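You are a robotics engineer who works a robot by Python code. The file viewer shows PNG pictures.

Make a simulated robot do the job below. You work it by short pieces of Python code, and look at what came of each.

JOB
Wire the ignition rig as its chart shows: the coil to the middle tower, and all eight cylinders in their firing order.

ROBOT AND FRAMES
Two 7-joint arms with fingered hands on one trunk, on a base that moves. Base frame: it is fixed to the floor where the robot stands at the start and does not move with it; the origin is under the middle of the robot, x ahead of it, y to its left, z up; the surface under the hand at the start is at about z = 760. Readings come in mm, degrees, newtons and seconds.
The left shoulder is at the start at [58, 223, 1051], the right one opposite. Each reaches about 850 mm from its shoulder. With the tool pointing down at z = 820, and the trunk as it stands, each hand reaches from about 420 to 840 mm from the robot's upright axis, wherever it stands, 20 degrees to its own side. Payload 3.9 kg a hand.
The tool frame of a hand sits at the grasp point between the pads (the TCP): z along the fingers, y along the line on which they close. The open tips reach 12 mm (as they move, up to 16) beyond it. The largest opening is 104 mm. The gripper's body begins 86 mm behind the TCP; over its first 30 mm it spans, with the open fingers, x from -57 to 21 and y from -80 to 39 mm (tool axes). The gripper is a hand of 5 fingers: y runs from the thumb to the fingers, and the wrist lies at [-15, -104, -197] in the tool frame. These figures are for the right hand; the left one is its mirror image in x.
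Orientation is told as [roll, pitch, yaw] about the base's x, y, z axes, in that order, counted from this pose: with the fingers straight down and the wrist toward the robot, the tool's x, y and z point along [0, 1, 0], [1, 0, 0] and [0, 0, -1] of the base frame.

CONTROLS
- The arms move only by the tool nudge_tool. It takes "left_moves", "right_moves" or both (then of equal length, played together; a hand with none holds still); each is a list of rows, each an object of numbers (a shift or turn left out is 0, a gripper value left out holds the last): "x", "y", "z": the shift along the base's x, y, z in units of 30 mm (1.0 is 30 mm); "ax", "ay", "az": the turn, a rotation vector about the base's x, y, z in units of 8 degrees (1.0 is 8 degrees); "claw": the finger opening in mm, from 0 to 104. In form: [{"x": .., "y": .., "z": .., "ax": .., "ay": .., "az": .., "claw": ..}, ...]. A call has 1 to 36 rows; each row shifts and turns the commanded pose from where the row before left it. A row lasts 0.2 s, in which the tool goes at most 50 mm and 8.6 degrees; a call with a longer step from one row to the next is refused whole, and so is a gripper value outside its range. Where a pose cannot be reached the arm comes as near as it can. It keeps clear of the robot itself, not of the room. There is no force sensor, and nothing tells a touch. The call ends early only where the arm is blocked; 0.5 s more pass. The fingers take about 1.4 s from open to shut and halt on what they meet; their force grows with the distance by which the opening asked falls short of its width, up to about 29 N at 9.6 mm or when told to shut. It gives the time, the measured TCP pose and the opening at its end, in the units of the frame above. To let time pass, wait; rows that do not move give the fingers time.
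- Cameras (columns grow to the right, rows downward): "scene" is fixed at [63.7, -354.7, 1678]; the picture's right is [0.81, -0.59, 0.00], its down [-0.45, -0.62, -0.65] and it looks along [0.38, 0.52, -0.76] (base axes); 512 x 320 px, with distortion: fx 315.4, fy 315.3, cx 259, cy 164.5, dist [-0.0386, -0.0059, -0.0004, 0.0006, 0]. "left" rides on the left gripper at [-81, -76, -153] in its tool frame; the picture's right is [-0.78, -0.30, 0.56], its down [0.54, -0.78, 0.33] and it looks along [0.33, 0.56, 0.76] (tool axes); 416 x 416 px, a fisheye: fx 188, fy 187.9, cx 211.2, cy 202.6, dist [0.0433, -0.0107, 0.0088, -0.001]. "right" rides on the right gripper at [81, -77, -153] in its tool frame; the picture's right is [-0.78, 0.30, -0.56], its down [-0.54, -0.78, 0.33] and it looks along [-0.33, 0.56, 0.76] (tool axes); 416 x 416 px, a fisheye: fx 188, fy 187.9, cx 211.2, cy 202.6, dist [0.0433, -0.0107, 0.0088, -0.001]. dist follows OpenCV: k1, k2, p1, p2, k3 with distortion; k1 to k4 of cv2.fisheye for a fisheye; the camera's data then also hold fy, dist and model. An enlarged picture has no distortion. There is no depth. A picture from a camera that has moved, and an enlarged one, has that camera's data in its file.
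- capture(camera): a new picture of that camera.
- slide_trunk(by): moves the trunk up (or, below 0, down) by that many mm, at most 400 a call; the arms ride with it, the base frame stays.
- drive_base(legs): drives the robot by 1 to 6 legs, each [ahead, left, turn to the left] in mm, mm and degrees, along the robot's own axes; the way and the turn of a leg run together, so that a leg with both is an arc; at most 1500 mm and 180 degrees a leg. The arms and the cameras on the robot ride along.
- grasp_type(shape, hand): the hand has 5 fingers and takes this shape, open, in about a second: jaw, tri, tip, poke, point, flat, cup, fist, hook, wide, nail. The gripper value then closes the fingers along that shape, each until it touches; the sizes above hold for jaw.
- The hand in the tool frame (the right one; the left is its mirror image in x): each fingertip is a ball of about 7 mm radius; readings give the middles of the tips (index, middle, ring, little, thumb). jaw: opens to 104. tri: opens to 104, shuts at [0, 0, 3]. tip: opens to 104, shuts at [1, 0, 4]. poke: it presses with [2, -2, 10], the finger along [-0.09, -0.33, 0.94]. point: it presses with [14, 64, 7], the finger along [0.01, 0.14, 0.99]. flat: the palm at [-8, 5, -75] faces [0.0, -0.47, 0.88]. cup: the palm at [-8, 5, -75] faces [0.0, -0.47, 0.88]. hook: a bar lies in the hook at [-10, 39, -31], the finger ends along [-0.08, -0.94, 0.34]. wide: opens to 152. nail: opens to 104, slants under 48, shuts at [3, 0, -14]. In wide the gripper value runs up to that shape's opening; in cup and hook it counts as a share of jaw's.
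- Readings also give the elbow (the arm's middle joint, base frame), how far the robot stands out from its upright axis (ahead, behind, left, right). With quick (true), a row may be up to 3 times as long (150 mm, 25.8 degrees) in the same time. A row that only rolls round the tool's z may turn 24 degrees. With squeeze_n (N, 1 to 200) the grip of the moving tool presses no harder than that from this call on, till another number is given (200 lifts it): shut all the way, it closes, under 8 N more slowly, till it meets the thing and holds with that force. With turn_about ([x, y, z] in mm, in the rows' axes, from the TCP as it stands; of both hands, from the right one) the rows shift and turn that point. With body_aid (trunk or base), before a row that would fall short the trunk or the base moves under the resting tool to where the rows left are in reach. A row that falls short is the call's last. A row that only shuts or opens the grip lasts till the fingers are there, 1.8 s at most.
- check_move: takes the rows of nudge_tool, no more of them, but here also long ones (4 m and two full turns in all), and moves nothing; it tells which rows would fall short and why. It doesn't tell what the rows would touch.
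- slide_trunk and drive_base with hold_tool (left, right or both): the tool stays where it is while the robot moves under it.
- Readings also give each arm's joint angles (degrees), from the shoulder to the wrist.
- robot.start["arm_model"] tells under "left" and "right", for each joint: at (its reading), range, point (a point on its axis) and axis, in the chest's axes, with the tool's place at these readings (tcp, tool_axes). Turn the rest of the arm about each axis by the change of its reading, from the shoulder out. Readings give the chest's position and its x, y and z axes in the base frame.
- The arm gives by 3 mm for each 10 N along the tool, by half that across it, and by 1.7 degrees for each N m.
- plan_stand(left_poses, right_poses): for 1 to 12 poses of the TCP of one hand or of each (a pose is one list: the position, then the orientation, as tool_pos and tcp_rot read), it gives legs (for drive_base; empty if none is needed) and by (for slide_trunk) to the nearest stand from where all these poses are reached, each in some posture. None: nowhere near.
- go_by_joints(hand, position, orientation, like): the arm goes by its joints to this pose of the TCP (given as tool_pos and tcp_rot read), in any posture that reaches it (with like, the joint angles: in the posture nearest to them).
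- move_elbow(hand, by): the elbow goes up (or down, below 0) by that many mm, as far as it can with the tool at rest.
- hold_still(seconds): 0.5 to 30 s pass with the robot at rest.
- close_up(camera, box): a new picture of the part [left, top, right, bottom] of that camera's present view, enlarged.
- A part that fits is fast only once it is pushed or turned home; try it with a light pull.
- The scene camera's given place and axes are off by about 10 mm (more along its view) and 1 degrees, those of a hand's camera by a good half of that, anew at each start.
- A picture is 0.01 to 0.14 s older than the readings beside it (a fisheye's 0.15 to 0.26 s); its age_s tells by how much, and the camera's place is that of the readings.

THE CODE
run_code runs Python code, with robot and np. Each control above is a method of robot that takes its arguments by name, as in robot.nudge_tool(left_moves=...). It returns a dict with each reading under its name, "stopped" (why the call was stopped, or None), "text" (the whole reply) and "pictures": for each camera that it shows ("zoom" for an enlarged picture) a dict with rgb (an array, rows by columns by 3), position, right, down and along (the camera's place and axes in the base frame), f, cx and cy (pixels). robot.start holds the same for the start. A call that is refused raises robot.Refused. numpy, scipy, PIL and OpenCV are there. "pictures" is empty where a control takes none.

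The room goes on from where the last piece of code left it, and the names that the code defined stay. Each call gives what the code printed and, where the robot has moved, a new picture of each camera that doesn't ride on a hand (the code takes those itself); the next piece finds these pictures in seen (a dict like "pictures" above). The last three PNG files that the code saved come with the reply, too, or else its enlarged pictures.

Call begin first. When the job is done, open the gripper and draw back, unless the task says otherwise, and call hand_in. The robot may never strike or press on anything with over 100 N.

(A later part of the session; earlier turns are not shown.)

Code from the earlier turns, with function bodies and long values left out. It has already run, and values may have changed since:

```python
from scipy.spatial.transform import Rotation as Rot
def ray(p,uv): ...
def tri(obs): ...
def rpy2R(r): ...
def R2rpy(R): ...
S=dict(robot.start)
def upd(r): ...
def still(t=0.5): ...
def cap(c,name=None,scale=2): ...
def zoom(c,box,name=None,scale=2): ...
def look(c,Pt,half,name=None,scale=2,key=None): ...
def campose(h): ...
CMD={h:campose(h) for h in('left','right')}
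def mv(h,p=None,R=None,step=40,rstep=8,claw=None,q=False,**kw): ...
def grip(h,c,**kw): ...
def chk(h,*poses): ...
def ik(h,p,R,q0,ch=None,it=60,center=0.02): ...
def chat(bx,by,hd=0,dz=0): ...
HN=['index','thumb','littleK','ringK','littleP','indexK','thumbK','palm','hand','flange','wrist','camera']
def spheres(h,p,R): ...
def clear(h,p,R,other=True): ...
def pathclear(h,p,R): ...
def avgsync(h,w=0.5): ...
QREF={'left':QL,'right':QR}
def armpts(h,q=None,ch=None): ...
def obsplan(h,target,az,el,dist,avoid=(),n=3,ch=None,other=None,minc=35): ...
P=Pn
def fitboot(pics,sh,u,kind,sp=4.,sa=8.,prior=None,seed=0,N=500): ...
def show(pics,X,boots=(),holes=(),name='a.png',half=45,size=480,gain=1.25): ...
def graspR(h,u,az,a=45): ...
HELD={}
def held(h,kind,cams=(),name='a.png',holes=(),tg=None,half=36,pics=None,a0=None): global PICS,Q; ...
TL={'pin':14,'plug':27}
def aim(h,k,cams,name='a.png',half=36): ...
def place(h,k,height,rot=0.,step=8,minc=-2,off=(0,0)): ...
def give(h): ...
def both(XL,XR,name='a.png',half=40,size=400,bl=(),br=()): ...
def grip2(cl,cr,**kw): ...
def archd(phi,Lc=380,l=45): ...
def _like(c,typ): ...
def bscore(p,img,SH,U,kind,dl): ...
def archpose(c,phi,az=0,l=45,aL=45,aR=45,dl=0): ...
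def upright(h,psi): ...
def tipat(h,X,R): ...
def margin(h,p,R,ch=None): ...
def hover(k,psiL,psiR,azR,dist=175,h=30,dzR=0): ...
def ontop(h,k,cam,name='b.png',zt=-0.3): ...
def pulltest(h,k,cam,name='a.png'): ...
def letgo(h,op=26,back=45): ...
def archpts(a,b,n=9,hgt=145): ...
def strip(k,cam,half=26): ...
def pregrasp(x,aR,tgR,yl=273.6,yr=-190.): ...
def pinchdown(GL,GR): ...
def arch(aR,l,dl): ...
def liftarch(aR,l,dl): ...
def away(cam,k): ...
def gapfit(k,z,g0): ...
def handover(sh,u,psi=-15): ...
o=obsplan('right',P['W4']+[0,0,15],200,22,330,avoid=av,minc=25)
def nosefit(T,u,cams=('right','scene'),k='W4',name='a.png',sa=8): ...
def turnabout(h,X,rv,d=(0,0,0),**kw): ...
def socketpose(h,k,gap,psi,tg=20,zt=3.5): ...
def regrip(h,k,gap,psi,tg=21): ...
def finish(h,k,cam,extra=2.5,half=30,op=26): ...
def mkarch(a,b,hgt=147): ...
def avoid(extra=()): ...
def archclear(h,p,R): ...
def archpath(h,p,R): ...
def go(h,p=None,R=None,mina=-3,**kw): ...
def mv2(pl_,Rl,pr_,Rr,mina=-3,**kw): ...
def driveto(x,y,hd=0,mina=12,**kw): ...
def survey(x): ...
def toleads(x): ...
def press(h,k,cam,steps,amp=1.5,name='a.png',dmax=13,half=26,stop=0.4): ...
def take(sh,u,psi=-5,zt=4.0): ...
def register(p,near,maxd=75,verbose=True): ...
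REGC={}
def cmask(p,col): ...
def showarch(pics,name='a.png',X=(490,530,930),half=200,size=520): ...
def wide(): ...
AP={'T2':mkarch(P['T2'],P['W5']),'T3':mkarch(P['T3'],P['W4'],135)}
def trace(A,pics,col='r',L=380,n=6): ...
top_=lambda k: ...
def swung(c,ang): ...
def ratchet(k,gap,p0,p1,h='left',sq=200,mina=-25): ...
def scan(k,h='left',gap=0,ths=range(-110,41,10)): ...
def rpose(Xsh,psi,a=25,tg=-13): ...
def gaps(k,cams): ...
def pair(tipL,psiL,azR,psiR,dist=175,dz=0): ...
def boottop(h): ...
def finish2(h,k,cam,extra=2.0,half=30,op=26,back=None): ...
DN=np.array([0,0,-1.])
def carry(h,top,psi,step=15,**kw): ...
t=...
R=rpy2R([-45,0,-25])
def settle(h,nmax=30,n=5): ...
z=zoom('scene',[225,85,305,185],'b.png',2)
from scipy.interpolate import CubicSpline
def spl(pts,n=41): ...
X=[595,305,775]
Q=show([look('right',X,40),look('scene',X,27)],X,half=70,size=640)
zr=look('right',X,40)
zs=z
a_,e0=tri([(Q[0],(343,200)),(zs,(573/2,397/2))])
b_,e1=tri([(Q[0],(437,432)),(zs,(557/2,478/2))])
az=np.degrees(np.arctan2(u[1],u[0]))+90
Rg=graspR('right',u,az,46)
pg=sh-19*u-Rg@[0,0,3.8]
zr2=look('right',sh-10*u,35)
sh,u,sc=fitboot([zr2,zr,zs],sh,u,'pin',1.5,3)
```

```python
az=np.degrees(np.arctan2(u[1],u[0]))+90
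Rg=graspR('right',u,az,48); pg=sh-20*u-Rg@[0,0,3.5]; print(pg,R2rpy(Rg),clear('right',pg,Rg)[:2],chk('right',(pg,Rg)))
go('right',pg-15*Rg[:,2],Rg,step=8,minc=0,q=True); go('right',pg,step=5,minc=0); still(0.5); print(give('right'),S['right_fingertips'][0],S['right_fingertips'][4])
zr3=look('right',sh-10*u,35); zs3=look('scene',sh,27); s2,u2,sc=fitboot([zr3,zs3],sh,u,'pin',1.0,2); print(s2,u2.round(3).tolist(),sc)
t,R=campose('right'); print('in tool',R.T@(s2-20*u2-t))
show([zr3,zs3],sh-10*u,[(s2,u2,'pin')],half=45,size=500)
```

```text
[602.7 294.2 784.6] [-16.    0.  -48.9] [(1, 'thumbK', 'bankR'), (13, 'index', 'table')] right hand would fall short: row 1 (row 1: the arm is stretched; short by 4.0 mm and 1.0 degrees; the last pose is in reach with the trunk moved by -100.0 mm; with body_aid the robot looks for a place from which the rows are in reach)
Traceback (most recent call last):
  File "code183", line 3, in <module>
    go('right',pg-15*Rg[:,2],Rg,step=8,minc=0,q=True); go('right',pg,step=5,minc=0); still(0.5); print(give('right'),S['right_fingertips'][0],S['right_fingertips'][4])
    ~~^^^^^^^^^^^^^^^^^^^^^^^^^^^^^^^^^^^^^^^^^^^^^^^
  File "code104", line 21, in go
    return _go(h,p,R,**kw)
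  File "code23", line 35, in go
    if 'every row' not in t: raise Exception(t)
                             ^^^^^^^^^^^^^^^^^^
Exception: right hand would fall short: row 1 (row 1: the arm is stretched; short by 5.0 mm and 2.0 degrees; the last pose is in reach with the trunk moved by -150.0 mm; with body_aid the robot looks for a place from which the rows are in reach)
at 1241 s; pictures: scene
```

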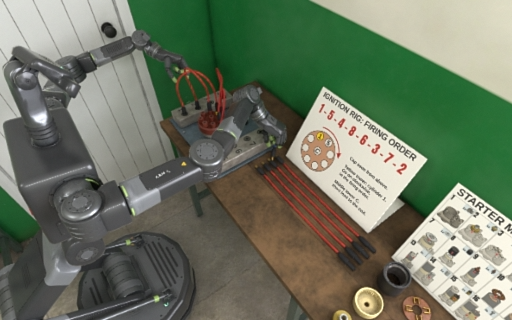

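```python
def armarch(h,q=None,ch=None):
    A=armpts(h,q,ch) if q is not None else armpts(h)
    a=np.vstack([A[:-1]+(A[1:]-A[:-1])*t for t in(0,0.5)]+[A[-1:]])
    return min((round(np.linalg.norm(a[:,None]-B[None],axis=2).min()-48),k) for k,B in AP.items())
print(armpts('right').round(),armarch('right'),S['right_elbow'] if 'right_elbow' in S else [k for k in S])
Rg=graspR('right',u,az,43); pg=sh-20*u-Rg@[0,0,3.5]; print(pg,R2rpy(Rg),clear('right',pg,Rg)[:2],archclear('right',pg,Rg)[:2])
for b in((-92,426),(-50,426),(-40,460),(-40,380)):
    q,e,m,pts=ik('right',pg,Rg,S['right_joint angles'],chat(*b),it=50); print(b,round(e),round(m),np.round(q),armarch('right',q,chat(*b)))
```

```text
[[ -37.  203. 1050.]
 [  71.  206. 1039.]
 [ 180.  210. 1028.]
 [ 289.  214. 1017.]
 [ 352.  256. 1018.]
 [ 415.  297. 1019.]
 [ 479.  339. 1020.]
 [ 542.  381. 1021.]] (9, 'T2') [289.6, 213.4, 1016.6]
[602.4 294.  784.6] [-11.    0.  -48.9] [(3, 'thumbK', 'bankR'), (13, 'index', 'table')] [(29, 'wrist', 'T2'), (61, 'wrist', 'T3')]
(-92, 426) 0 20 [  97.   -3. -106.   31. -116.   86.  -96.] (1, 'T2')
(-50, 426) 0 25 [ 101.    6. -109.   55. -113.   90.  -83.] (18, 'T2')
(-40, 460) 0 25 [ 102.   13. -110.   63. -114.   90.  -81.] (20, 'T2')
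(-40, 380) 0 23 [ 101.   -0. -110.   51. -111.   92.  -81.] (22, 'T2')
at 1241 s; pictures: none, as the robot has not moved
```

```python
driveto(-38,430,hold_tool='both'); avgsync('left',1); avgsync('right',1); print(armarch('right'),S['stands out'])
go('right',pg-25*Rg[:,2],Rg,step=8,minc=0,q=True); still(0.5); avgsync('right',0.6)
zr2=look('right',sh-10*u,35); zs3=look('scene',sh,27); s2,u2,sc=fitboot([zr2,zs3,zr],sh,u,'pin',1.0,2); print(s2,u2.round(3).tolist(),sc)
pg=s2-20*u2-Rg@[0,0,3.5]
go('right',pg-10*Rg[:,2],Rg,step=6,minc=0,q=True); go('right',pg,step=4,minc=0); still(0.5); print(give('right'),S['right_fingertips'][0],S['right_fingertips'][4],armarch('right'))
zr3=look('right',sh-10*u,35); zs3=look('scene',sh,27); s2,u2,sc=fitboot([zr3,zs3],s2,u2,'pin',1.0,2); print(s2,u2.round(3).tolist(),sc)
t,R=campose('right'); print('in tool',R.T@(s2-20*u2-t))
show([zr3,zs3],sh-10*u,[(s2,u2,'pin')],half=45,size=500)
```

```text
base [-43.2, 430.3, 0.1] [471.7 771.8 909.5] [603.8 295.6 820.6]
(21, 'T2') [697.0, 424.0, 602.0, 343.0]
[589.5 282.6 770.3] [-0.615, -0.559, -0.557] [16.0, 20.0, 32.2]
[ 0.4 -0.6  0. ] [-0.3, 19.3, 3.3] [-0.4, -21.1, 3.0] (22, 'T2')
[590.2 283.8 772. ] [-0.621, -0.558, -0.55] [18.8, 17.5]
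in tool [ 1.  -1.2  1.1]
at 1247 s; pictures: scene, a.png
```

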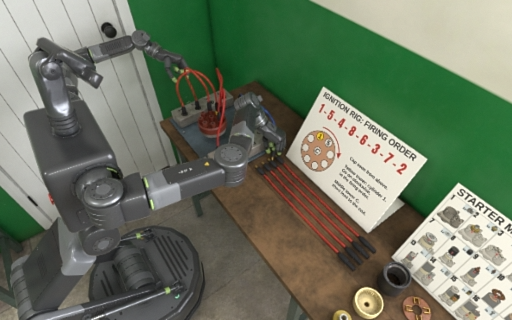

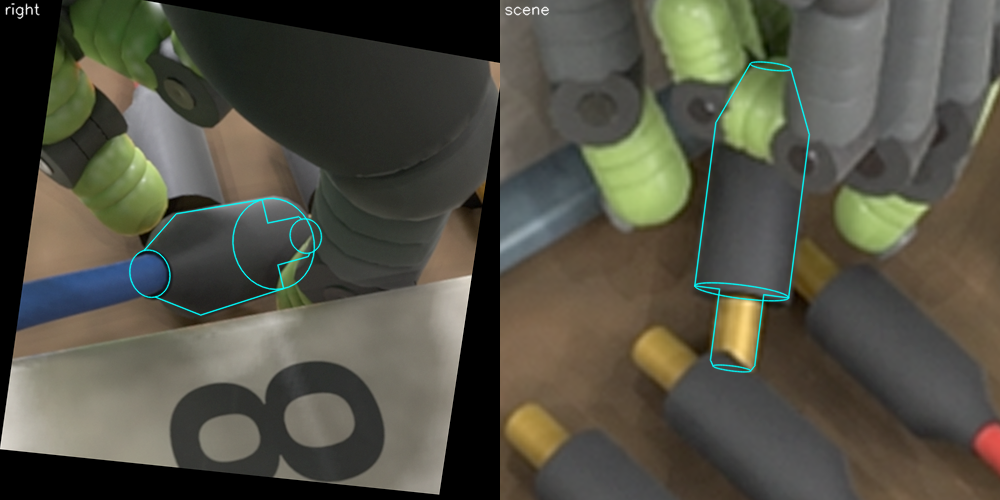

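```python
mv('right',CMD['right'][0]-1.0*Rg[:,2],step=2,q=True); grip('right',0); still(0.5)
go('right',CMD['right'][0]+[2,0,30],step=8,minc=0,q=True); still(0.5)
HELD['right']=dict(tg=20); held('right','pin',['scene'],a0=45,half=42); print(S['right_opening'])
```

```text
right open 14.7 [[0.4, 12.1, 3.1], [-8.7, -3.5, -49.1], [-0.1, -13.2, 3.0]]
right held a=42.2 side=-1.0 grip=19.7 axis pt [0.4 0.2 2.4] sh [592.  281.9 802.9] u [-0.654, -0.55, -0.519] [18.6, 21.4]
12.3
at 1251 s; pictures: scene, a.png
```

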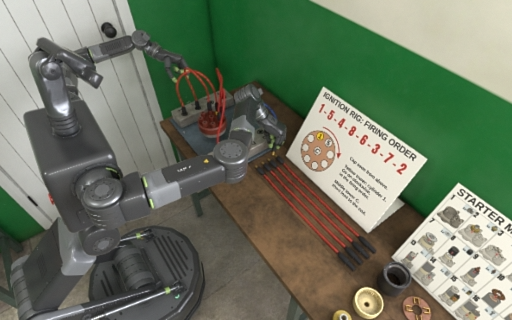

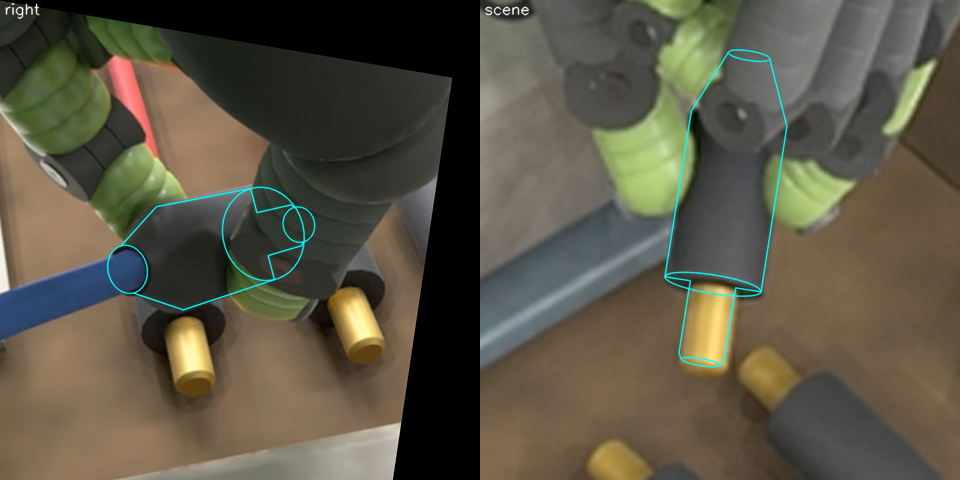

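```python
pics=wide(); bt=boottop('right')
for L_ in(280,300,320):
    B=trace(spl([top_('K'),[630,490,925],[655,420,905],[650,350,860],bt]),pics[:1]+pics[2:]+[zoom('scene',[225,85,305,185])],col='b',L=L_); print(L_,np.linalg.norm(np.diff(B,axis=0),axis=1).sum().round(),np.round(B[::8]).tolist())
from scipy.optimize import minimize
def natphi(r,h,L=300,n=24):
    th0=np.linspace(0.05,np.pi*0.9,n); ds=L/n
    E=lambda th:(np.diff(np.r_[-th[0],th])**2*np.r_[0.5,np.ones(n-1)]).sum()
    c=lambda th:np.array([np.sin(th).sum()*ds-r,np.cos(th).sum()*ds-h])/100
    o=minimize(E,th0,constraints=dict(type='eq',fun=c),method='SLSQP',options=dict(maxiter=300)); return round(np.degrees(o.x[-1])),round(np.cumsum(np.cos(o.x)).max()*ds)
for r,h in((234,-80),(188,8),(128,85),(100,110),(71,133),(53,138),(96,123),(136,98),(140,40),(140,14)): print(r,h,natphi(r,h))
o=obsplan('left',P['C']+[0,0,10],132,25,330,avoid=avoid(),ch=chat(-43,540),other=socketpose('right','C',10,-80,19))
for x in o[:3]:
    q=ik('left',x[1],x[2],S['left_joint angles'],chat(-43,540),it=40)[0]; print(armpts('left',q,chat(-43,540)).round()[[3,7]].tolist(),np.round(q))
```

```text
Traceback (most recent call last):
  File "code187", line 3, in <module>
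    B=trace(spl([top_('K'),[630,490,925],[655,420,905],[650,350,860],bt]),pics[:1]+pics[2:]+[zoom('scene',[225,85,305,185])],col='b',L=L_); print(L_,np.linalg.norm(np.diff(B,axis=0),axis=1).sum().round(),np.round(B[::8]).tolist())
  File "code116", line 13, in trace
    v=X-p['position']; r=np.linalg.norm(v,axis=1); dd,i=tr.query(v/r[:,None]); T.append((p['position'],D_[i],np.exp(-0.5*(dd*r/sg/1.5)**2)))
                                                                                                       ~~^^^
IndexError: index 0 is out of bounds for axis 0 with size 0
at 1251 s; pictures: 3176_zoom.png, 3177_zoom.png
```

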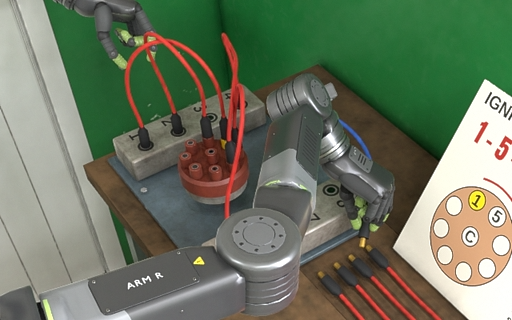

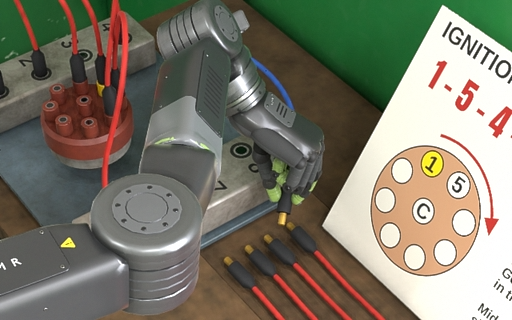

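```python
from scipy.optimize import minimize
def natphi(r,h,L=300,n=24):
    th0=np.linspace(0.05,np.pi*0.9,n); ds=L/n
    E=lambda th:(np.diff(np.r_[-th[0],th])**2*np.r_[0.5,np.ones(n-1)]).sum()
    c=lambda th:np.array([np.sin(th).sum()*ds-r,np.cos(th).sum()*ds-h])/100
    o=minimize(E,th0,constraints=dict(type='eq',fun=c),method='SLSQP',options=dict(maxiter=300)); return round(np.degrees(o.x[-1])),round(np.cumsum(np.cos(o.x)).max()*ds)
for r,h in((234,-80),(188,8),(128,85),(100,110),(71,133),(53,138),(96,123),(136,98),(140,40),(140,14)): print(r,h,natphi(r,h))
o=obsplan('left',P['C']+[0,0,10],132,25,330,avoid=avoid(),ch=chat(-43,540),other=socketpose('right','C',10,-80,19))
for x in o[:3]:
    q=ik('left',x[1],x[2],S['left_joint angles'],chat(-43,540),it=40)[0]; print(armpts('left',q,chat(-43,540)).round()[[3,7]].tolist(),np.round(q))
print(armpts('left').round()[[3,7]].tolist(),S['left_joint angles'])
```

```text
234 -80 (136, 43)
188 8 (154, 104)
128 85 (153, 155)
100 110 (148, 168)
71 133 (138, 176)
53 138 (135, 177)
96 123 (141, 173)
136 98 (145, 158)
140 40 (167, 134)
140 14 (175, 121)
[[92.0, 971.0, 1023.0], [393.0, 939.0, 1040.0]] [73.4, 79.0, -60.5, 90.4, 128.4, -55.7, 3.0]
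at 1251 s; pictures: none, as the robot has not moved
```

```python
ps=cap('scene'); d=ray(ps,[(108.5,30.5)])[0]
for y in(1060,1090,1120): print(ps['position']+d*(y-ps['position'][1])/d[1])
for b in((-43,430),(-60,500),(-60,540)):
    for p_,r_ in(([470,770,910],[-45,0,-10]),([400,760,890],[-50,0,-10]),([400,740,890],[-50,0,15]),([400,730,880],[-55,0,25])):
        q,e,m,pts=ik('left',np.array(p_,float),rpy2R(r_),S['left_joint angles'],chat(*b),it=50); print(b,p_,r_,round(e),round(m),armpts('left',q,chat(*b)).round()[[3,7]].tolist(),archclear('left',np.array(p_,float),rpy2R(r_))[0])
path=[([600,335,900],-50,155),([602,400,975],-55,165),([592,455,1030],-62,170),([562,515,1035],-72,172),([515,528,1020],-78,172),([475,528,985],-78,175),([471,528,925],-78,180)]
def bootpose(h,tcp,psi,phi,ref):
    tcp=np.array(tcp,float); e=(tcp-ref)*[1,1,0]; e/=np.linalg.norm(e); uu=np.sin(np.radians(phi))*e+np.cos(np.radians(phi))*np.array([0,0,1.])
    return tcp,graspR(h,uu,psi,HELD[h]['a'])
for tcp,psi,phi in path:
    p,R=bootpose('right',tcp,psi,phi,P['K']); out=[]
    for b in((-43,430),(-60,500),(-60,540)):
        q,e,m,pts=ik('right',p,R,QREF['right'],chat(*b),it=50); out.append((round(e),round(m),armarch('right',q,chat(*b))))
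    print(tcp,R2rpy(R),archclear('right',p,R)[0],clear('right',p,R)[0],out)
```

```text
[ 306.6 1060.  1062. ]
[ 311.7 1090.  1048.8]
[ 316.7 1120.  1035.6]
(-43, 430) [470, 770, 910] [-45, 0, -10] 0 39 [[93.0, 968.0, 1010.0], [393.0, 936.0, 1039.0]] (85, 'index', 'T8')
(-43, 430) [400, 760, 890] [-50, 0, -10] 0 20 [[29.0, 980.0, 1052.0], [325.0, 936.0, 1005.0]] (81, 'index', 'T1')
(-43, 430) [400, 740, 890] [-50, 0, 15] 0 19 [[-12.0, 977.0, 1089.0], [258.0, 868.0, 1005.0]] (65, 'thumb', 'T1')
(-43, 430) [400, 730, 880] [-55, 0, 25] 0 13 [[58.0, 937.0, 1208.0], [233.0, 840.0, 981.0]] (52, 'thumb', 'T1')
(-60, 500) [470, 770, 910] [-45, 0, -10] 0 47 [[107.0, 1028.0, 1001.0], [393.0, 936.0, 1039.0]] (85, 'index', 'T8')
(-60, 500) [400, 760, 890] [-50, 0, -10] 0 34 [[44.0, 1046.0, 1027.0], [325.0, 936.0, 1005.0]] (81, 'index', 'T1')
(-60, 500) [400, 740, 890] [-50, 0, 15] 0 14 [[19.0, 1050.0, 1047.0], [258.0, 868.0, 1005.0]] (65, 'thumb', 'T1')
(-60, 500) [400, 730, 880] [-55, 0, 25] 0 8 [[23.0, 1049.0, 1041.0], [233.0, 840.0, 981.0]] (52, 'thumb', 'T1')
(-60, 540) [470, 770, 910] [-45, 0, -10] 0 43 [[121.0, 1063.0, 1001.0], [393.0, 936.0, 1039.0]] (85, 'index', 'T8')
(-60, 540) [400, 760, 890] [-50, 0, -10] 0 29 [[60.0, 1083.0, 1018.0], [325.0, 936.0, 1005.0]] (81, 'index', 'T1')
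(-60, 540) [400, 740, 890] [-50, 0, 15] 0 10 [[48.0, 1086.0, 1028.0], [258.0, 868.0, 1005.0]] (65, 'thumb', 'T1')
(-60, 540) [400, 730, 880] [-55, 0, 25] 0 5 [[54.0, 1083.0, 1010.0], [233.0, 840.0, 981.0]] (52, 'thumb', 'T1')
[600, 335, 900] [ 29.2 -17.  -44.4] (-13, 'wrist', 'T2') (67, 'thumb', 'bankR') [(0, 24, (4, 'T2')), (0, 18, (4, 'T2')), (0, 16, (4, 'T2'))]
[602, 400, 975] [ 38.  -11.4 -53. ] (-10, 'flange', 'T2') (123, 'thumb', 'coil') [(0, 31, (43, 'T2')), (0, 30, (43, 'T2')), (0, 28, (43, 'T2'))]
[592, 455, 1030] [ 40.9  -7.2 -61.1] (26, 'hand', 'T2') (149, 'thumb', 'coil') [(0, 25, (105, 'T2')), (0, 28, (105, 'T2')), (0, 28, (105, 'T2'))]
[562, 515, 1035] [ 39.8   0.5 -72.1] (9, 'littleP', 'T2') (152, 'littleK', 'cap') [(0, 12, (112, 'T8')), (0, 22, (112, 'T8')), (0, 23, (112, 'T8'))]
[515, 528, 1020] [ 40.    1.7 -78.2] (16, 'thumb', 'T1') (137, 'littleK', 'cap') [(0, 7, (117, 'T1')), (0, 19, (117, 'T1')), (0, 20, (117, 'T1'))]
[475, 528, 985] [ 42.9   1.  -78.1] (5, 'thumb', 'T8') (99, 'littleK', 'cap') [(0, 7, (116, 'T1')), (0, 18, (116, 'T1')), (0, 20, (116, 'T1'))]
[471, 528, 925] [ 47.8   0.  -78. ] (15, 'index', 'T3') (35, 'littleK', 'cap') [(0, 5, (90, 'T1')), (0, 15, (90, 'T1')), (0, 20, (90, 'T1'))]
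at 1251 s; pictures: none, as the robot has not moved
```

```python
path=[([606,300,860],-40,135),([615,335,905],-28,153),([628,400,975],-32,163),([618,455,1030],-48,168),([578,512,1045],-68,170),([515,522,1028],-76,172),([470,520,985],-76,176),([466,525,930],-77,180)]
def chkpath(h,poses,bases):
    sv_=CMD[h]
    try:
        for p,R in poses:
            out=[]
            for b in bases:
                q,e,m,pts=ik(h,p,R,QREF[h],chat(*b),it=50); out.append((round(e),round(m),armarch(h,q,chat(*b))))
            print(p.round(),R2rpy(R),archpath(h,p,R),pathclear(h,p,R),out); CMD[h]=(p,R)
    finally: CMD[h]=sv_
PB=[bootpose('right',tcp,psi,phi,P['K']) for tcp,psi,phi in path]
PB[0]=(np.array([606,300,865.]),Rot.from_rotvec(0.4*Rot.from_matrix(PB[1][1]@CMD['right'][1].T).as_rotvec()).as_matrix()@CMD['right'][1])
chkpath('right',PB,((-43,430),(-60,505)))
```

```text
[606. 300. 865.] [  3.3  -2.7 -37.7] (2, 'wrist', 'T2') (28, 'thumb', 'bankR') [(0, 32, (24, 'T2')), (0, 35, (24, 'T2'))]
[615. 335. 905.] [ 23.3 -11.6 -22.7] (8, 'wrist', 'T2') (48, 'thumb', 'bankR') [(0, 26, (52, 'T2')), (0, 27, (52, 'T2'))]
[628. 400. 975.] [ 34.3 -10.4 -29.5] (29, 'camera', 'T2') (80, 'thumb', 'bankR') [(0, 30, (51, 'T2')), (0, 30, (51, 'T2'))]
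[ 618.  455. 1030.] [ 40.5  -9.5 -46.8] (25, 'flange', 'T2') (126, 'thumb', 'coil') [(0, 32, (83, 'T2')), (0, 34, (83, 'T2'))]
[ 578.  512. 1045.] [ 37.9  -0.5 -67.9] (31, 'littleK', 'T2') (149, 'thumb', 'coil') [(0, 13, (121, 'T8')), (0, 24, (121, 'T8'))]
[ 515.  522. 1028.] [ 40.    1.4 -76.2] (5, 'littleP', 'T2') (145, 'littleK', 'cap') [(0, 10, (126, 'T8')), (0, 20, (126, 'T8'))]
[470. 520. 985.] [ 43.9   0.8 -76.1] (9, 'index', 'T2') (98, 'littleK', 'cap') [(0, 9, (125, 'T1')), (0, 20, (125, 'T1'))]
[466. 525. 930.] [ 47.8   0.  -77. ] (14, 'thumb', 'T8') (40, 'littleK', 'cap') [(0, 6, (99, 'T1')), (0, 17, (99, 'T1'))]
at 1251 s; pictures: none, as the robot has not moved
```

```python
for p,R in PB[:3]: go('right',p,R,step=12,rstep=4,q=True)
still(0.5); held('right','pin',['scene','left'],a0=42,half=42,name='b.png'); print(S['right_opening'])
go('left',[445,768,905],rpy2R([-47,0,-10]),step=20,q=True)
driveto(-58,470,hold_tool='both'); print(S['stands out'],S['left_elbow'])
if S['left_elbow'][1]<1015: driveto(-60,505,hold_tool='both'); print(S['stands out'],S['left_elbow'])
avgsync('left',1); avgsync('right',1); still(0.5)
pics=wide(); showarch(pics,X=(560,480,960),half=200)
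```

```text
right held a=42.1 side=0.2 grip=18.2 axis pt [-0.2 -0.1  1.8] sh [630.8 394.3 954.1] u [0.044, -0.288, -0.957] [19.5, 2.4, 24.8]
12.2
base [-52.0, 466.4, -0.0] [443.7 769.1 904.7] [629.3 398.2 973.9]
[712.0, 424.0, 608.0, 437.0] [73.5, 1012.0, 1023.0]
base [-65.5, 506.6, -0.0] [443.8 771.2 905. ] [628.7 400.6 975. ]
[720.0, 424.0, 606.0, 463.0] [81.6, 1043.5, 1014.5]
at 1263 s; pictures: scene, b.png, a.png
```

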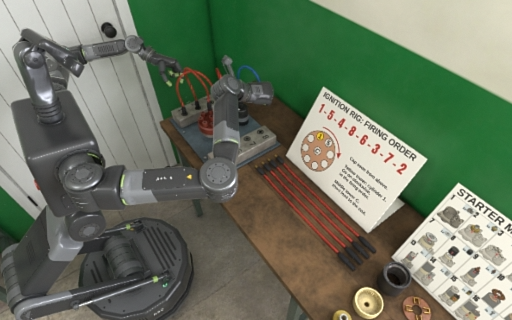

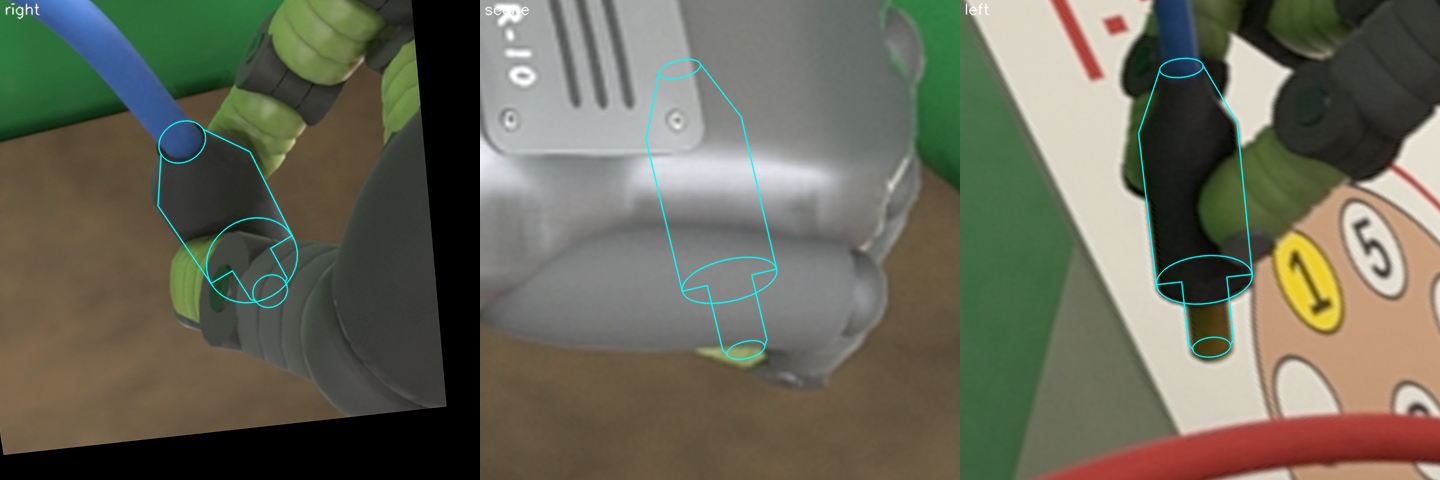

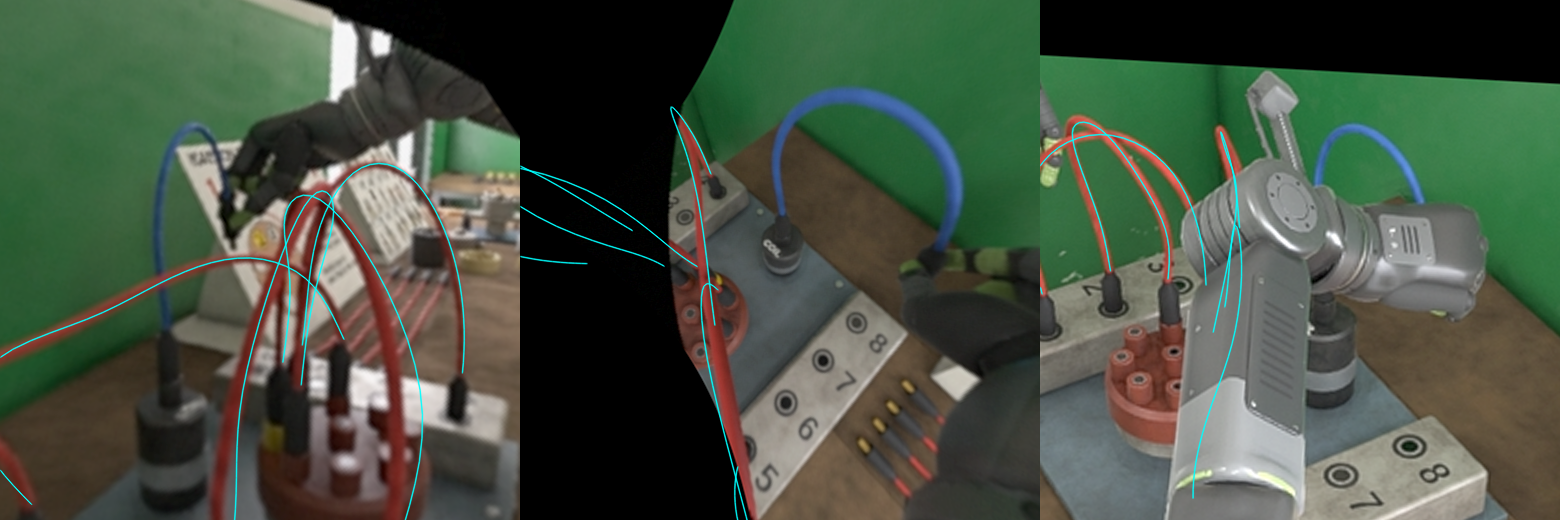

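```python
r=upd(robot.move_elbow(hand='left',by=-110)); print(r.get('stopped'),S['left_elbow'],S['stands out'],give('left'))
for p,R in PB[3:5]: go('right',p,R,step=12,rstep=4,q=True)
still(0.5); held('right','pin',['left'],a0=42,half=42,name='b.png'); print(S['right_opening'])
pics=wide(); showarch(pics,X=(560,500,1020),half=170)
```

```text
None [93.6, 1007.3, 913.3] [720.0, 424.0, 578.0, 463.0] [-0.2 -1.8  0.3]
right held a=43.6 side=1.6 grip=19.3 axis pt [0.8 1.1 2.8] sh [ 578.1  508.6 1024.1] u [-0.123, -0.094, -0.988] [18.9, 30.6]
12.0
at 1269 s; pictures: scene, b.png, a.png
```

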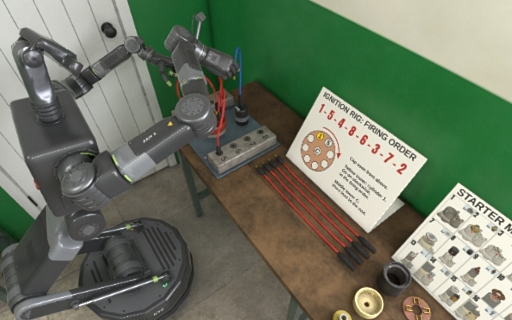

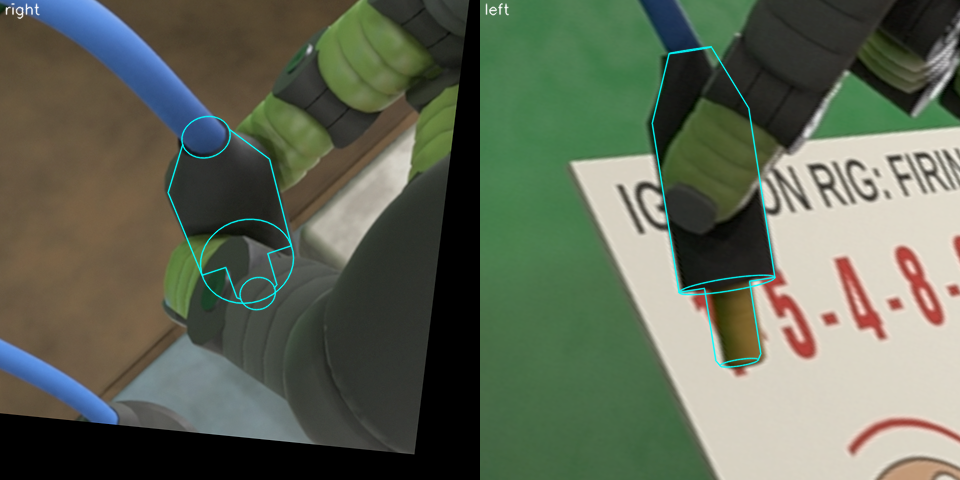

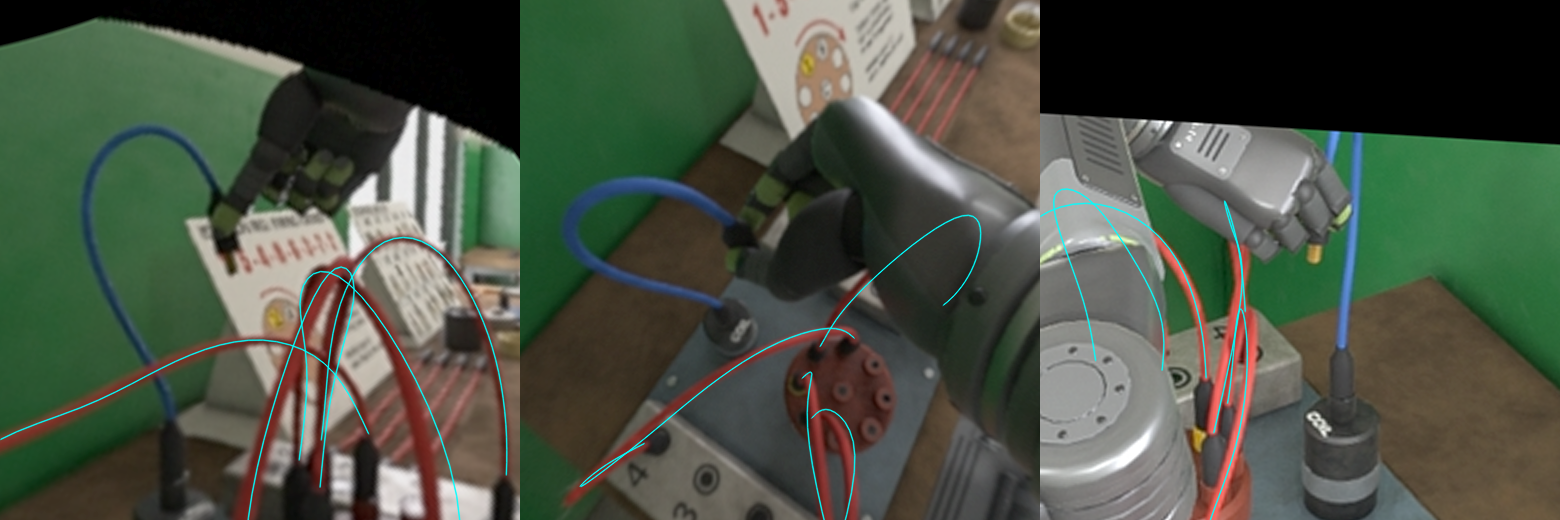

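```python
for p,R in PB[5:]: go('right',p,R,step=10,rstep=4,q=True)
settle('right',n=3); aim('right','C',['left','scene'],half=36,name='b.png'); print(S['right_opening'],armarch('right'))
pics=wide(); showarch(pics,X=(520,520,980),half=170)
```

```text
thumb x [0.6, 0.6, 0.6]
  reg scene ['T4', 'T5', 'T6', 'C'] [-0.1  0.  -0. ]
right held a=42.1 side=0.3 grip=18.5 axis pt [1.  2.4 3.1] sh [469.4 521.4 909.6] u [-0.005, -0.004, -1.0] [11.1, 23.4, 23.6]
  tip-hole [-2.  -6.4 25.2] tilt [-0.3 -0.2]
12.4 (104, 'T1')
at 1276 s; pictures: scene, b.png, a.png
```

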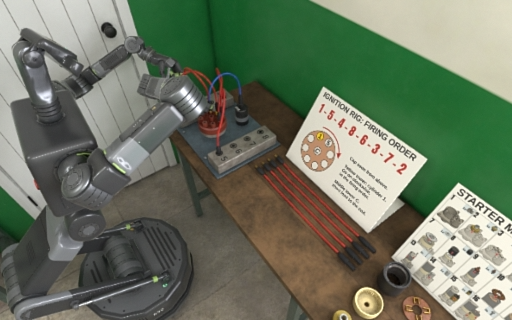

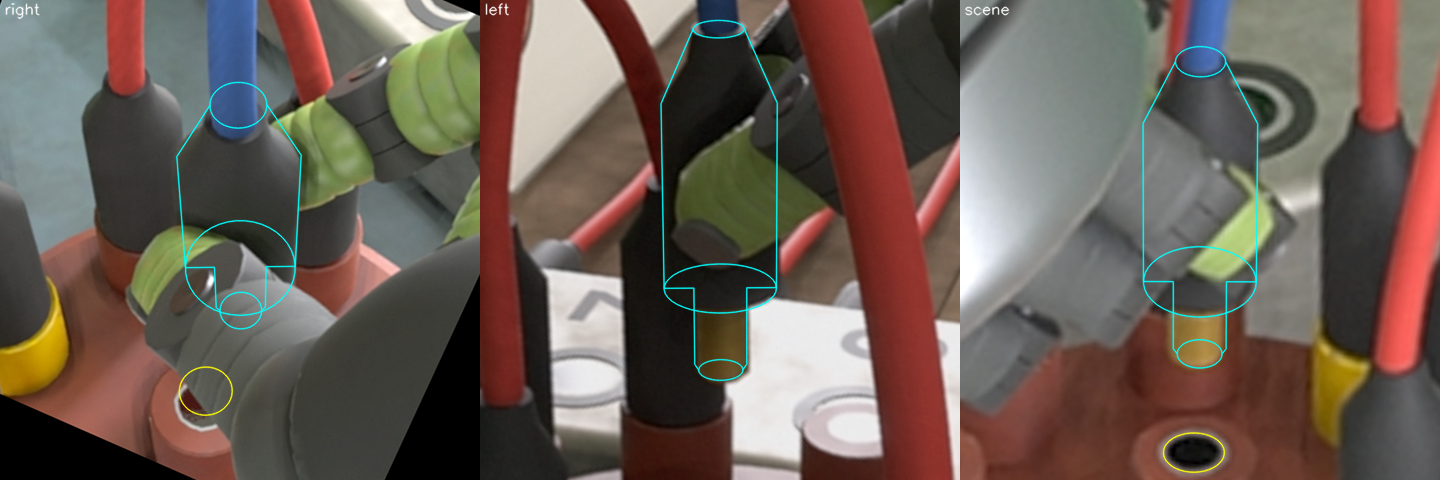

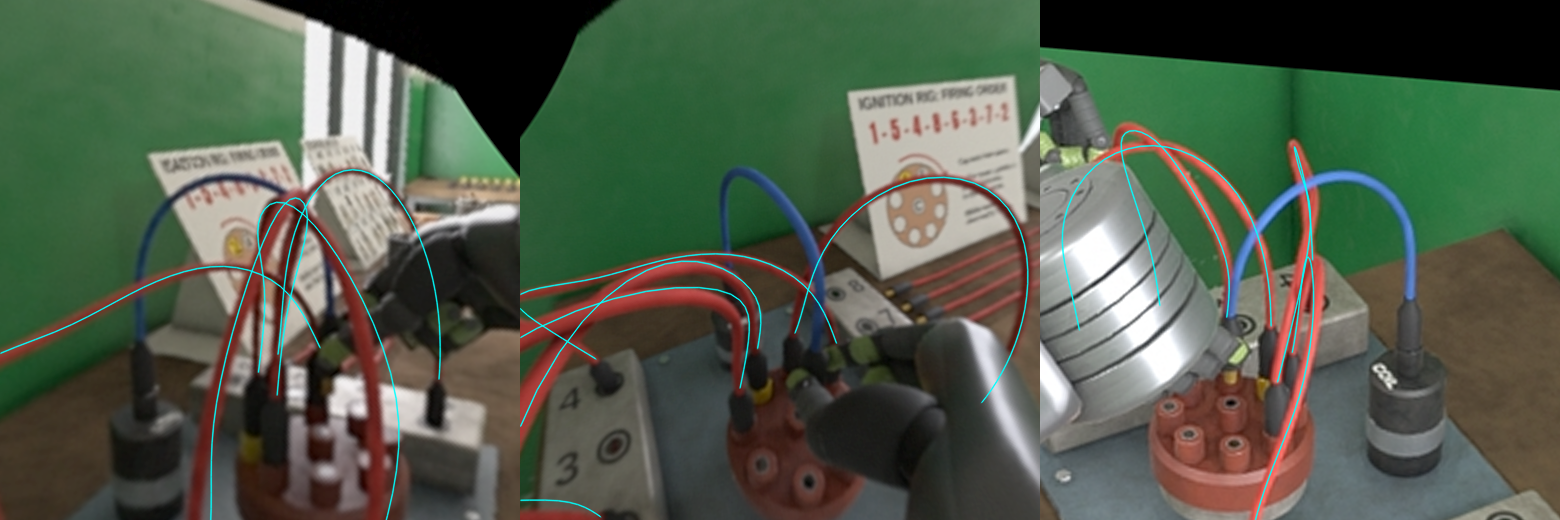

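```python
zl=look('left',P['C']+[0,0,10],35)
Q=show([zl],P['C']+[0,0,5],[(P[k],DN,'pin') for k in('T8','T1','T3')],[(P[k],r) for k in('C','T4','T5','T6','T7') for r in(4.7,9.5)],half=50,size=900,gain=1.0)
```

```text
at 1276 s; pictures: a.png
```

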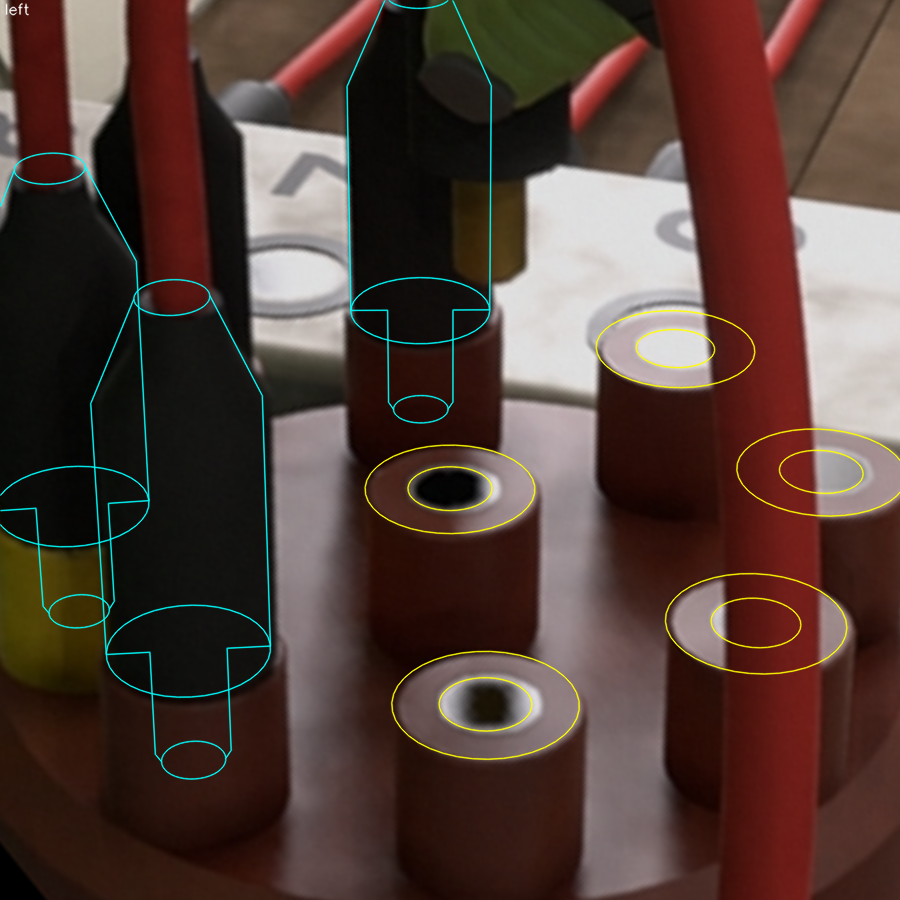

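```python
REGC['left']=(zl['position'].copy(),np.array([0.43,0.13,0]))
def aim2(h,k,cams,name='a.png',half=30,sp=2,sa=3):
    kind=HELD[h]['kind']; t,R=CMD[h]; sh=t+R@HELD[h]['st']; u=R@HELD[h]['ut']
    pics=[register(look(c,sh+4*u,27 if c=='scene' else 35),P[k],verbose=False) for c in cams]
    sh,u,sc=fitboot(pics,sh,u,kind,sp,sa,N=300)
    HELD[h]['st']=R.T@(sh-t); HELD[h]['ut']=R.T@u
    show(pics,sh+2*u,[(sh,u,kind)],[(P[k],4.7 if kind=='pin' else 7.4)],name=name,half=half)
    tip=sh+TL[kind]*u; print('  tip-hole',np.round(tip-P[k],1),'tilt',np.round(np.degrees(np.arcsin(u[:2])),1),sc,'open',S[h+'_opening']); return tip,u
aim2('right','C',['left','scene'])
place('right','C',9,step=5); aim2('right','C',['left','scene'],name='b.png')
place('right','C',3,step=3); aim2('right','C',['left','scene'],half=24)
```

```text
tip-hole [-1.6 -6.  25.3] tilt [0.  0.8] [26.4, 21.4] open 12.4
  tip-hole [-0.4 -0.1  8.9] tilt [-2.9 -3.3] [27.7, 22.2] open 12.4
  tip-hole [ 0.4 -0.   4. ] tilt [-1.8 -1.4] [27.9, 23.2] open 12.4
at 1278 s; pictures: scene, b.png, a.png
```

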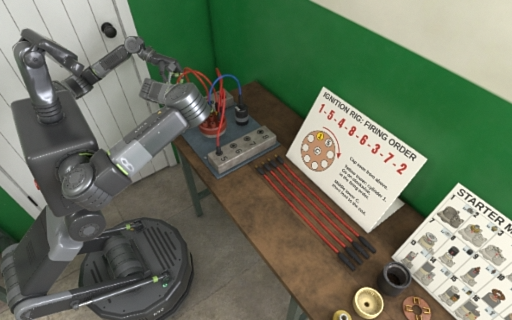

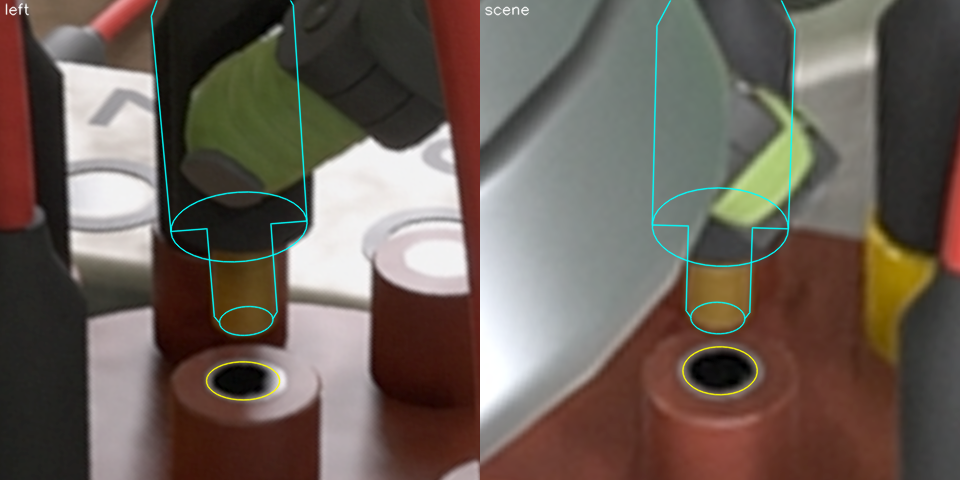

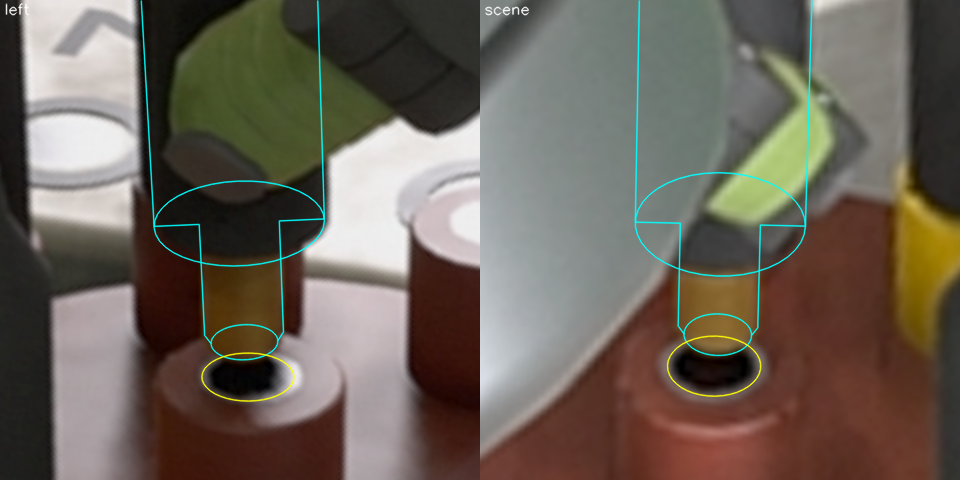

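```python
mv('right',CMD['right'][0]+[-0.3,0,0],step=3,q=True); press('right','C','left',[3,3,3],amp=0,stop=-9)
```

```text
cmd tip 1.0 give [ 0.2 -2.6  1. ] gap 16.1 tilt [-2.6 -1.4] 17.0 open 12.4
  cmd tip -2.0 give [-0.6 -2.5  1.7] gap 13.0 tilt [-0.4  0.3] 21.2 open 11.6
  cmd tip -5.0 give [-0.8 -3.4  2. ] gap 11.1 tilt [ 0.3 -0.1] 20.6 open 11.6
at 1282 s; pictures: scene, a.png
```

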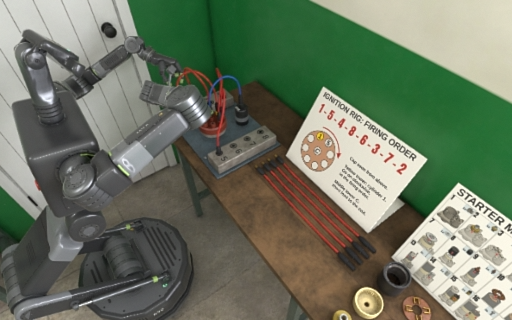

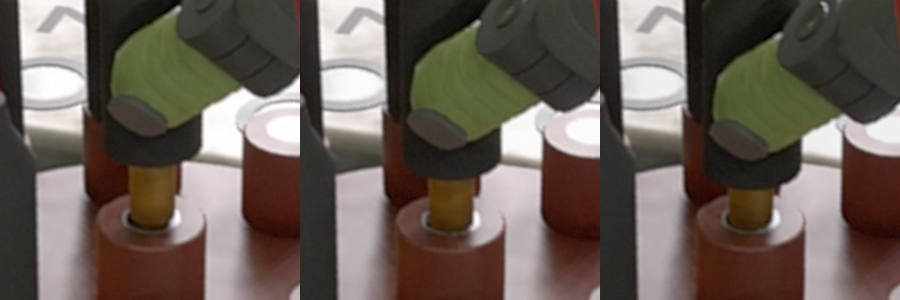

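```python
press('right','C','left',[4,5,4,4,3,2],amp=1.2,stop=0.8,dmax=12); print(clear('right',*campose('right'))[:2])
```

```text
cmd tip -9.0 give [-0.2 -2.2  1.7] gap 5.8 tilt [-0.5 -0.4] 20.9 open 11.6
  cmd tip -14.0 give [-0.8 -3.   4.9] gap 4.0 tilt [-0.7  0.1] 19.6 open 11.7
  cmd tip -18.0 give [ 0.4 -2.1  4.3] gap 0.5 tilt [-1.2 -0.1] 18.3 open 11.7
[(-1, 'littleK', 'cap'), (92, 'littleP', 'bankR')]
at 1292 s; pictures: scene, a.png
```

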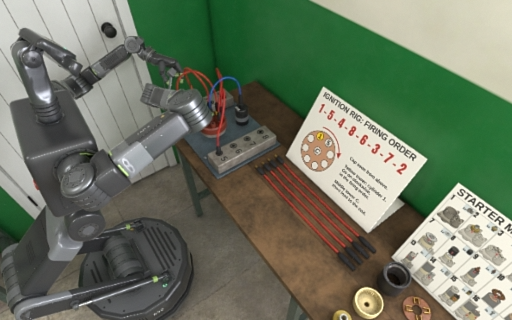

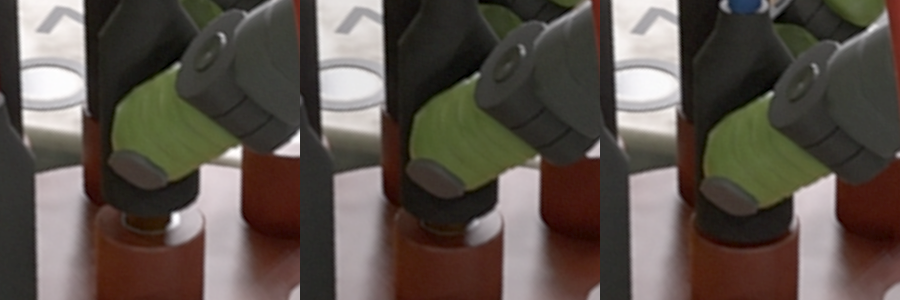

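```python
finish2('right','C','left',extra=3.0,op=24,back=[-38,-9,30])
gaps('C',['left','scene'])
pics=wide(); AP['K']=trace(mkarch(P['K'],P['C'],hgt=118),pics,col='b',L=300); print(np.round(AP['K'][::5]).tolist()); showarch(pics,X=(520,520,950),half=170,name='b.png')
```

```text
cmd tip -21.0 give [-0.4 -3.6  6.7] gap -0.5 tilt [-0.6  0.5] 20.0 open 11.7
  cmd tip -13.8 give [ 0.3 -3.1  0.6] gap -0.5 tilt [-1.   0.1] 20.8 open 11.6
  cmd tip -10.3 give [ 1.4 -1.8 -1.8] gap 15.1 tilt [-2.4 -1.2] 16.0 open 11.5
  cmd tip -12.8 give [ 0.4 -2.   0.2] gap -0.7 tilt [-0.7 -0.8] 21.0 open 11.5
right open 25.6 [[-0.8, 18.3, 4.0], [-8.4, -2.9, -50.9], [0.5, -20.5, 3.7]]
C left [-0.5  0.1 -0.6] 32.7
C scene [ 0.  -0.1  1.1] 22.5
Traceback (most recent call last):
  File "code198", line 3, in <module>
    pics=wide(); AP['K']=trace(mkarch(P['K'],P['C'],hgt=118),pics,col='b',L=300); print(np.round(AP['K'][::5]).tolist()); showarch(pics,X=(520,520,950),half=170,name='b.png')
                         ~~~~~^^^^^^^^^^^^^^^^^^^^^^^^^^^^^^^^^^^^^^^^^^^^^^^^^^
  File "code116", line 13, in trace
    v=X-p['position']; r=np.linalg.norm(v,axis=1); dd,i=tr.query(v/r[:,None]); T.append((p['position'],D_[i],np.exp(-0.5*(dd*r/sg/1.5)**2)))
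                                                                                                       ~~^^^
IndexError: index 0 is out of bounds for axis 0 with size 0
at 1300 s; pictures: scene, a.png
```

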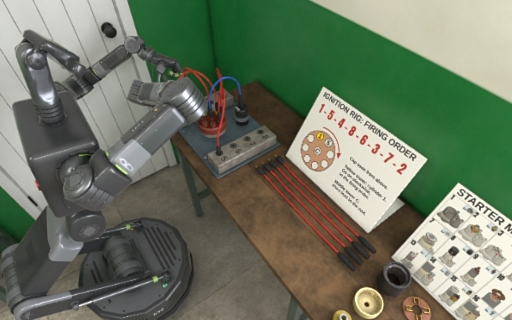

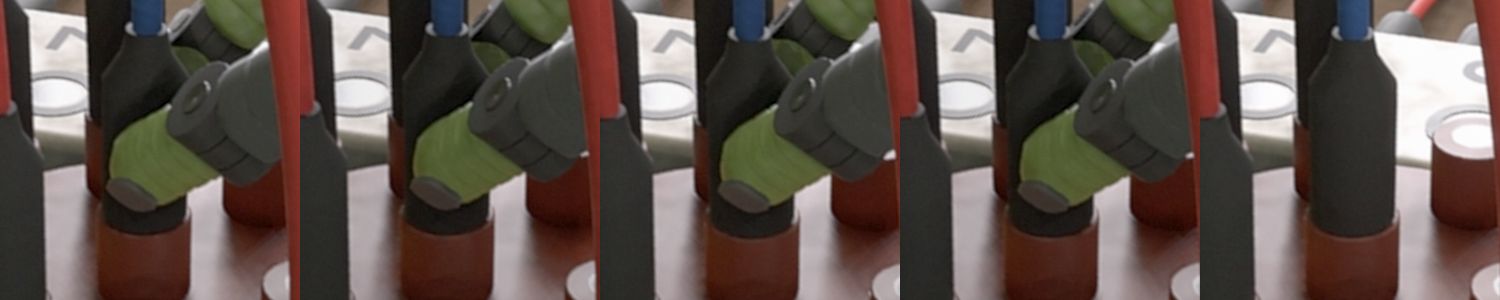

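```python
AP['K']=mkarch(P['K'],P['C'],hgt=118)
go('right',[385,508,960],step=15,q=True)
for p_,r_ in(([400,490,1100],[40,0,-65]),([420,400,1130],[25,0,-35])):
    go('right',p_,rpy2R(r_),step=30,q=True)
driveto(-62,440,hold_tool='left'); avgsync('left',1)
go('left',[440,770,1000],step=30,q=True); go('left',[430,740,1130],rpy2R([-25,0,5]),step=30,q=True); print(S['stands out'],S['left_elbow'],S['right_joint angles'],S['left_joint angles'])
def toleads(x):
    bx,by,_=S['robot x, y, heading']
    mv2([bx+490,by+290,1125],rpy2R([-15,0,10]),[bx+490,by-250,1100],rpy2R([15,0,-10]),step=35,rstep=8)
    driveto(min(x-500,-20),30)
    mv2([x+15,270,1040],rpy2R([0,5,10]),None,None,step=35)
toleads(512)
GL,GR=pregrasp(512,45,20); print(GL,GR)
```

```text
base [-65.2, 443.7, 0.1] [443.6 769.  904.6] [ 421.4  331.6 1128.8]
[543.0, 426.0, 571.0, 474.0] [183.2, 932.9, 1053.9] [147.1, 38.4, -94.7, 110.3, -89.5, 90.3, -66.2] [97.7, 57.3, -31.5, 97.9, 84.9, -103.6, 49.4]
base [-13.4, 36.2, -0.2] [ 469.2  322.1 1124.6] [ 467.3 -215.4 1100.4]
[510.7 273.5 768. ] [0.008, 1.0, 0.001] [36.9]
[ 510.5 -190.1  768.1] [0.0, -1.0, 0.015] [31.1]
[506.6 254.5 768.3] [ 507.  -170.1  767.8]
at 1324 s; pictures: scene, a.png
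```

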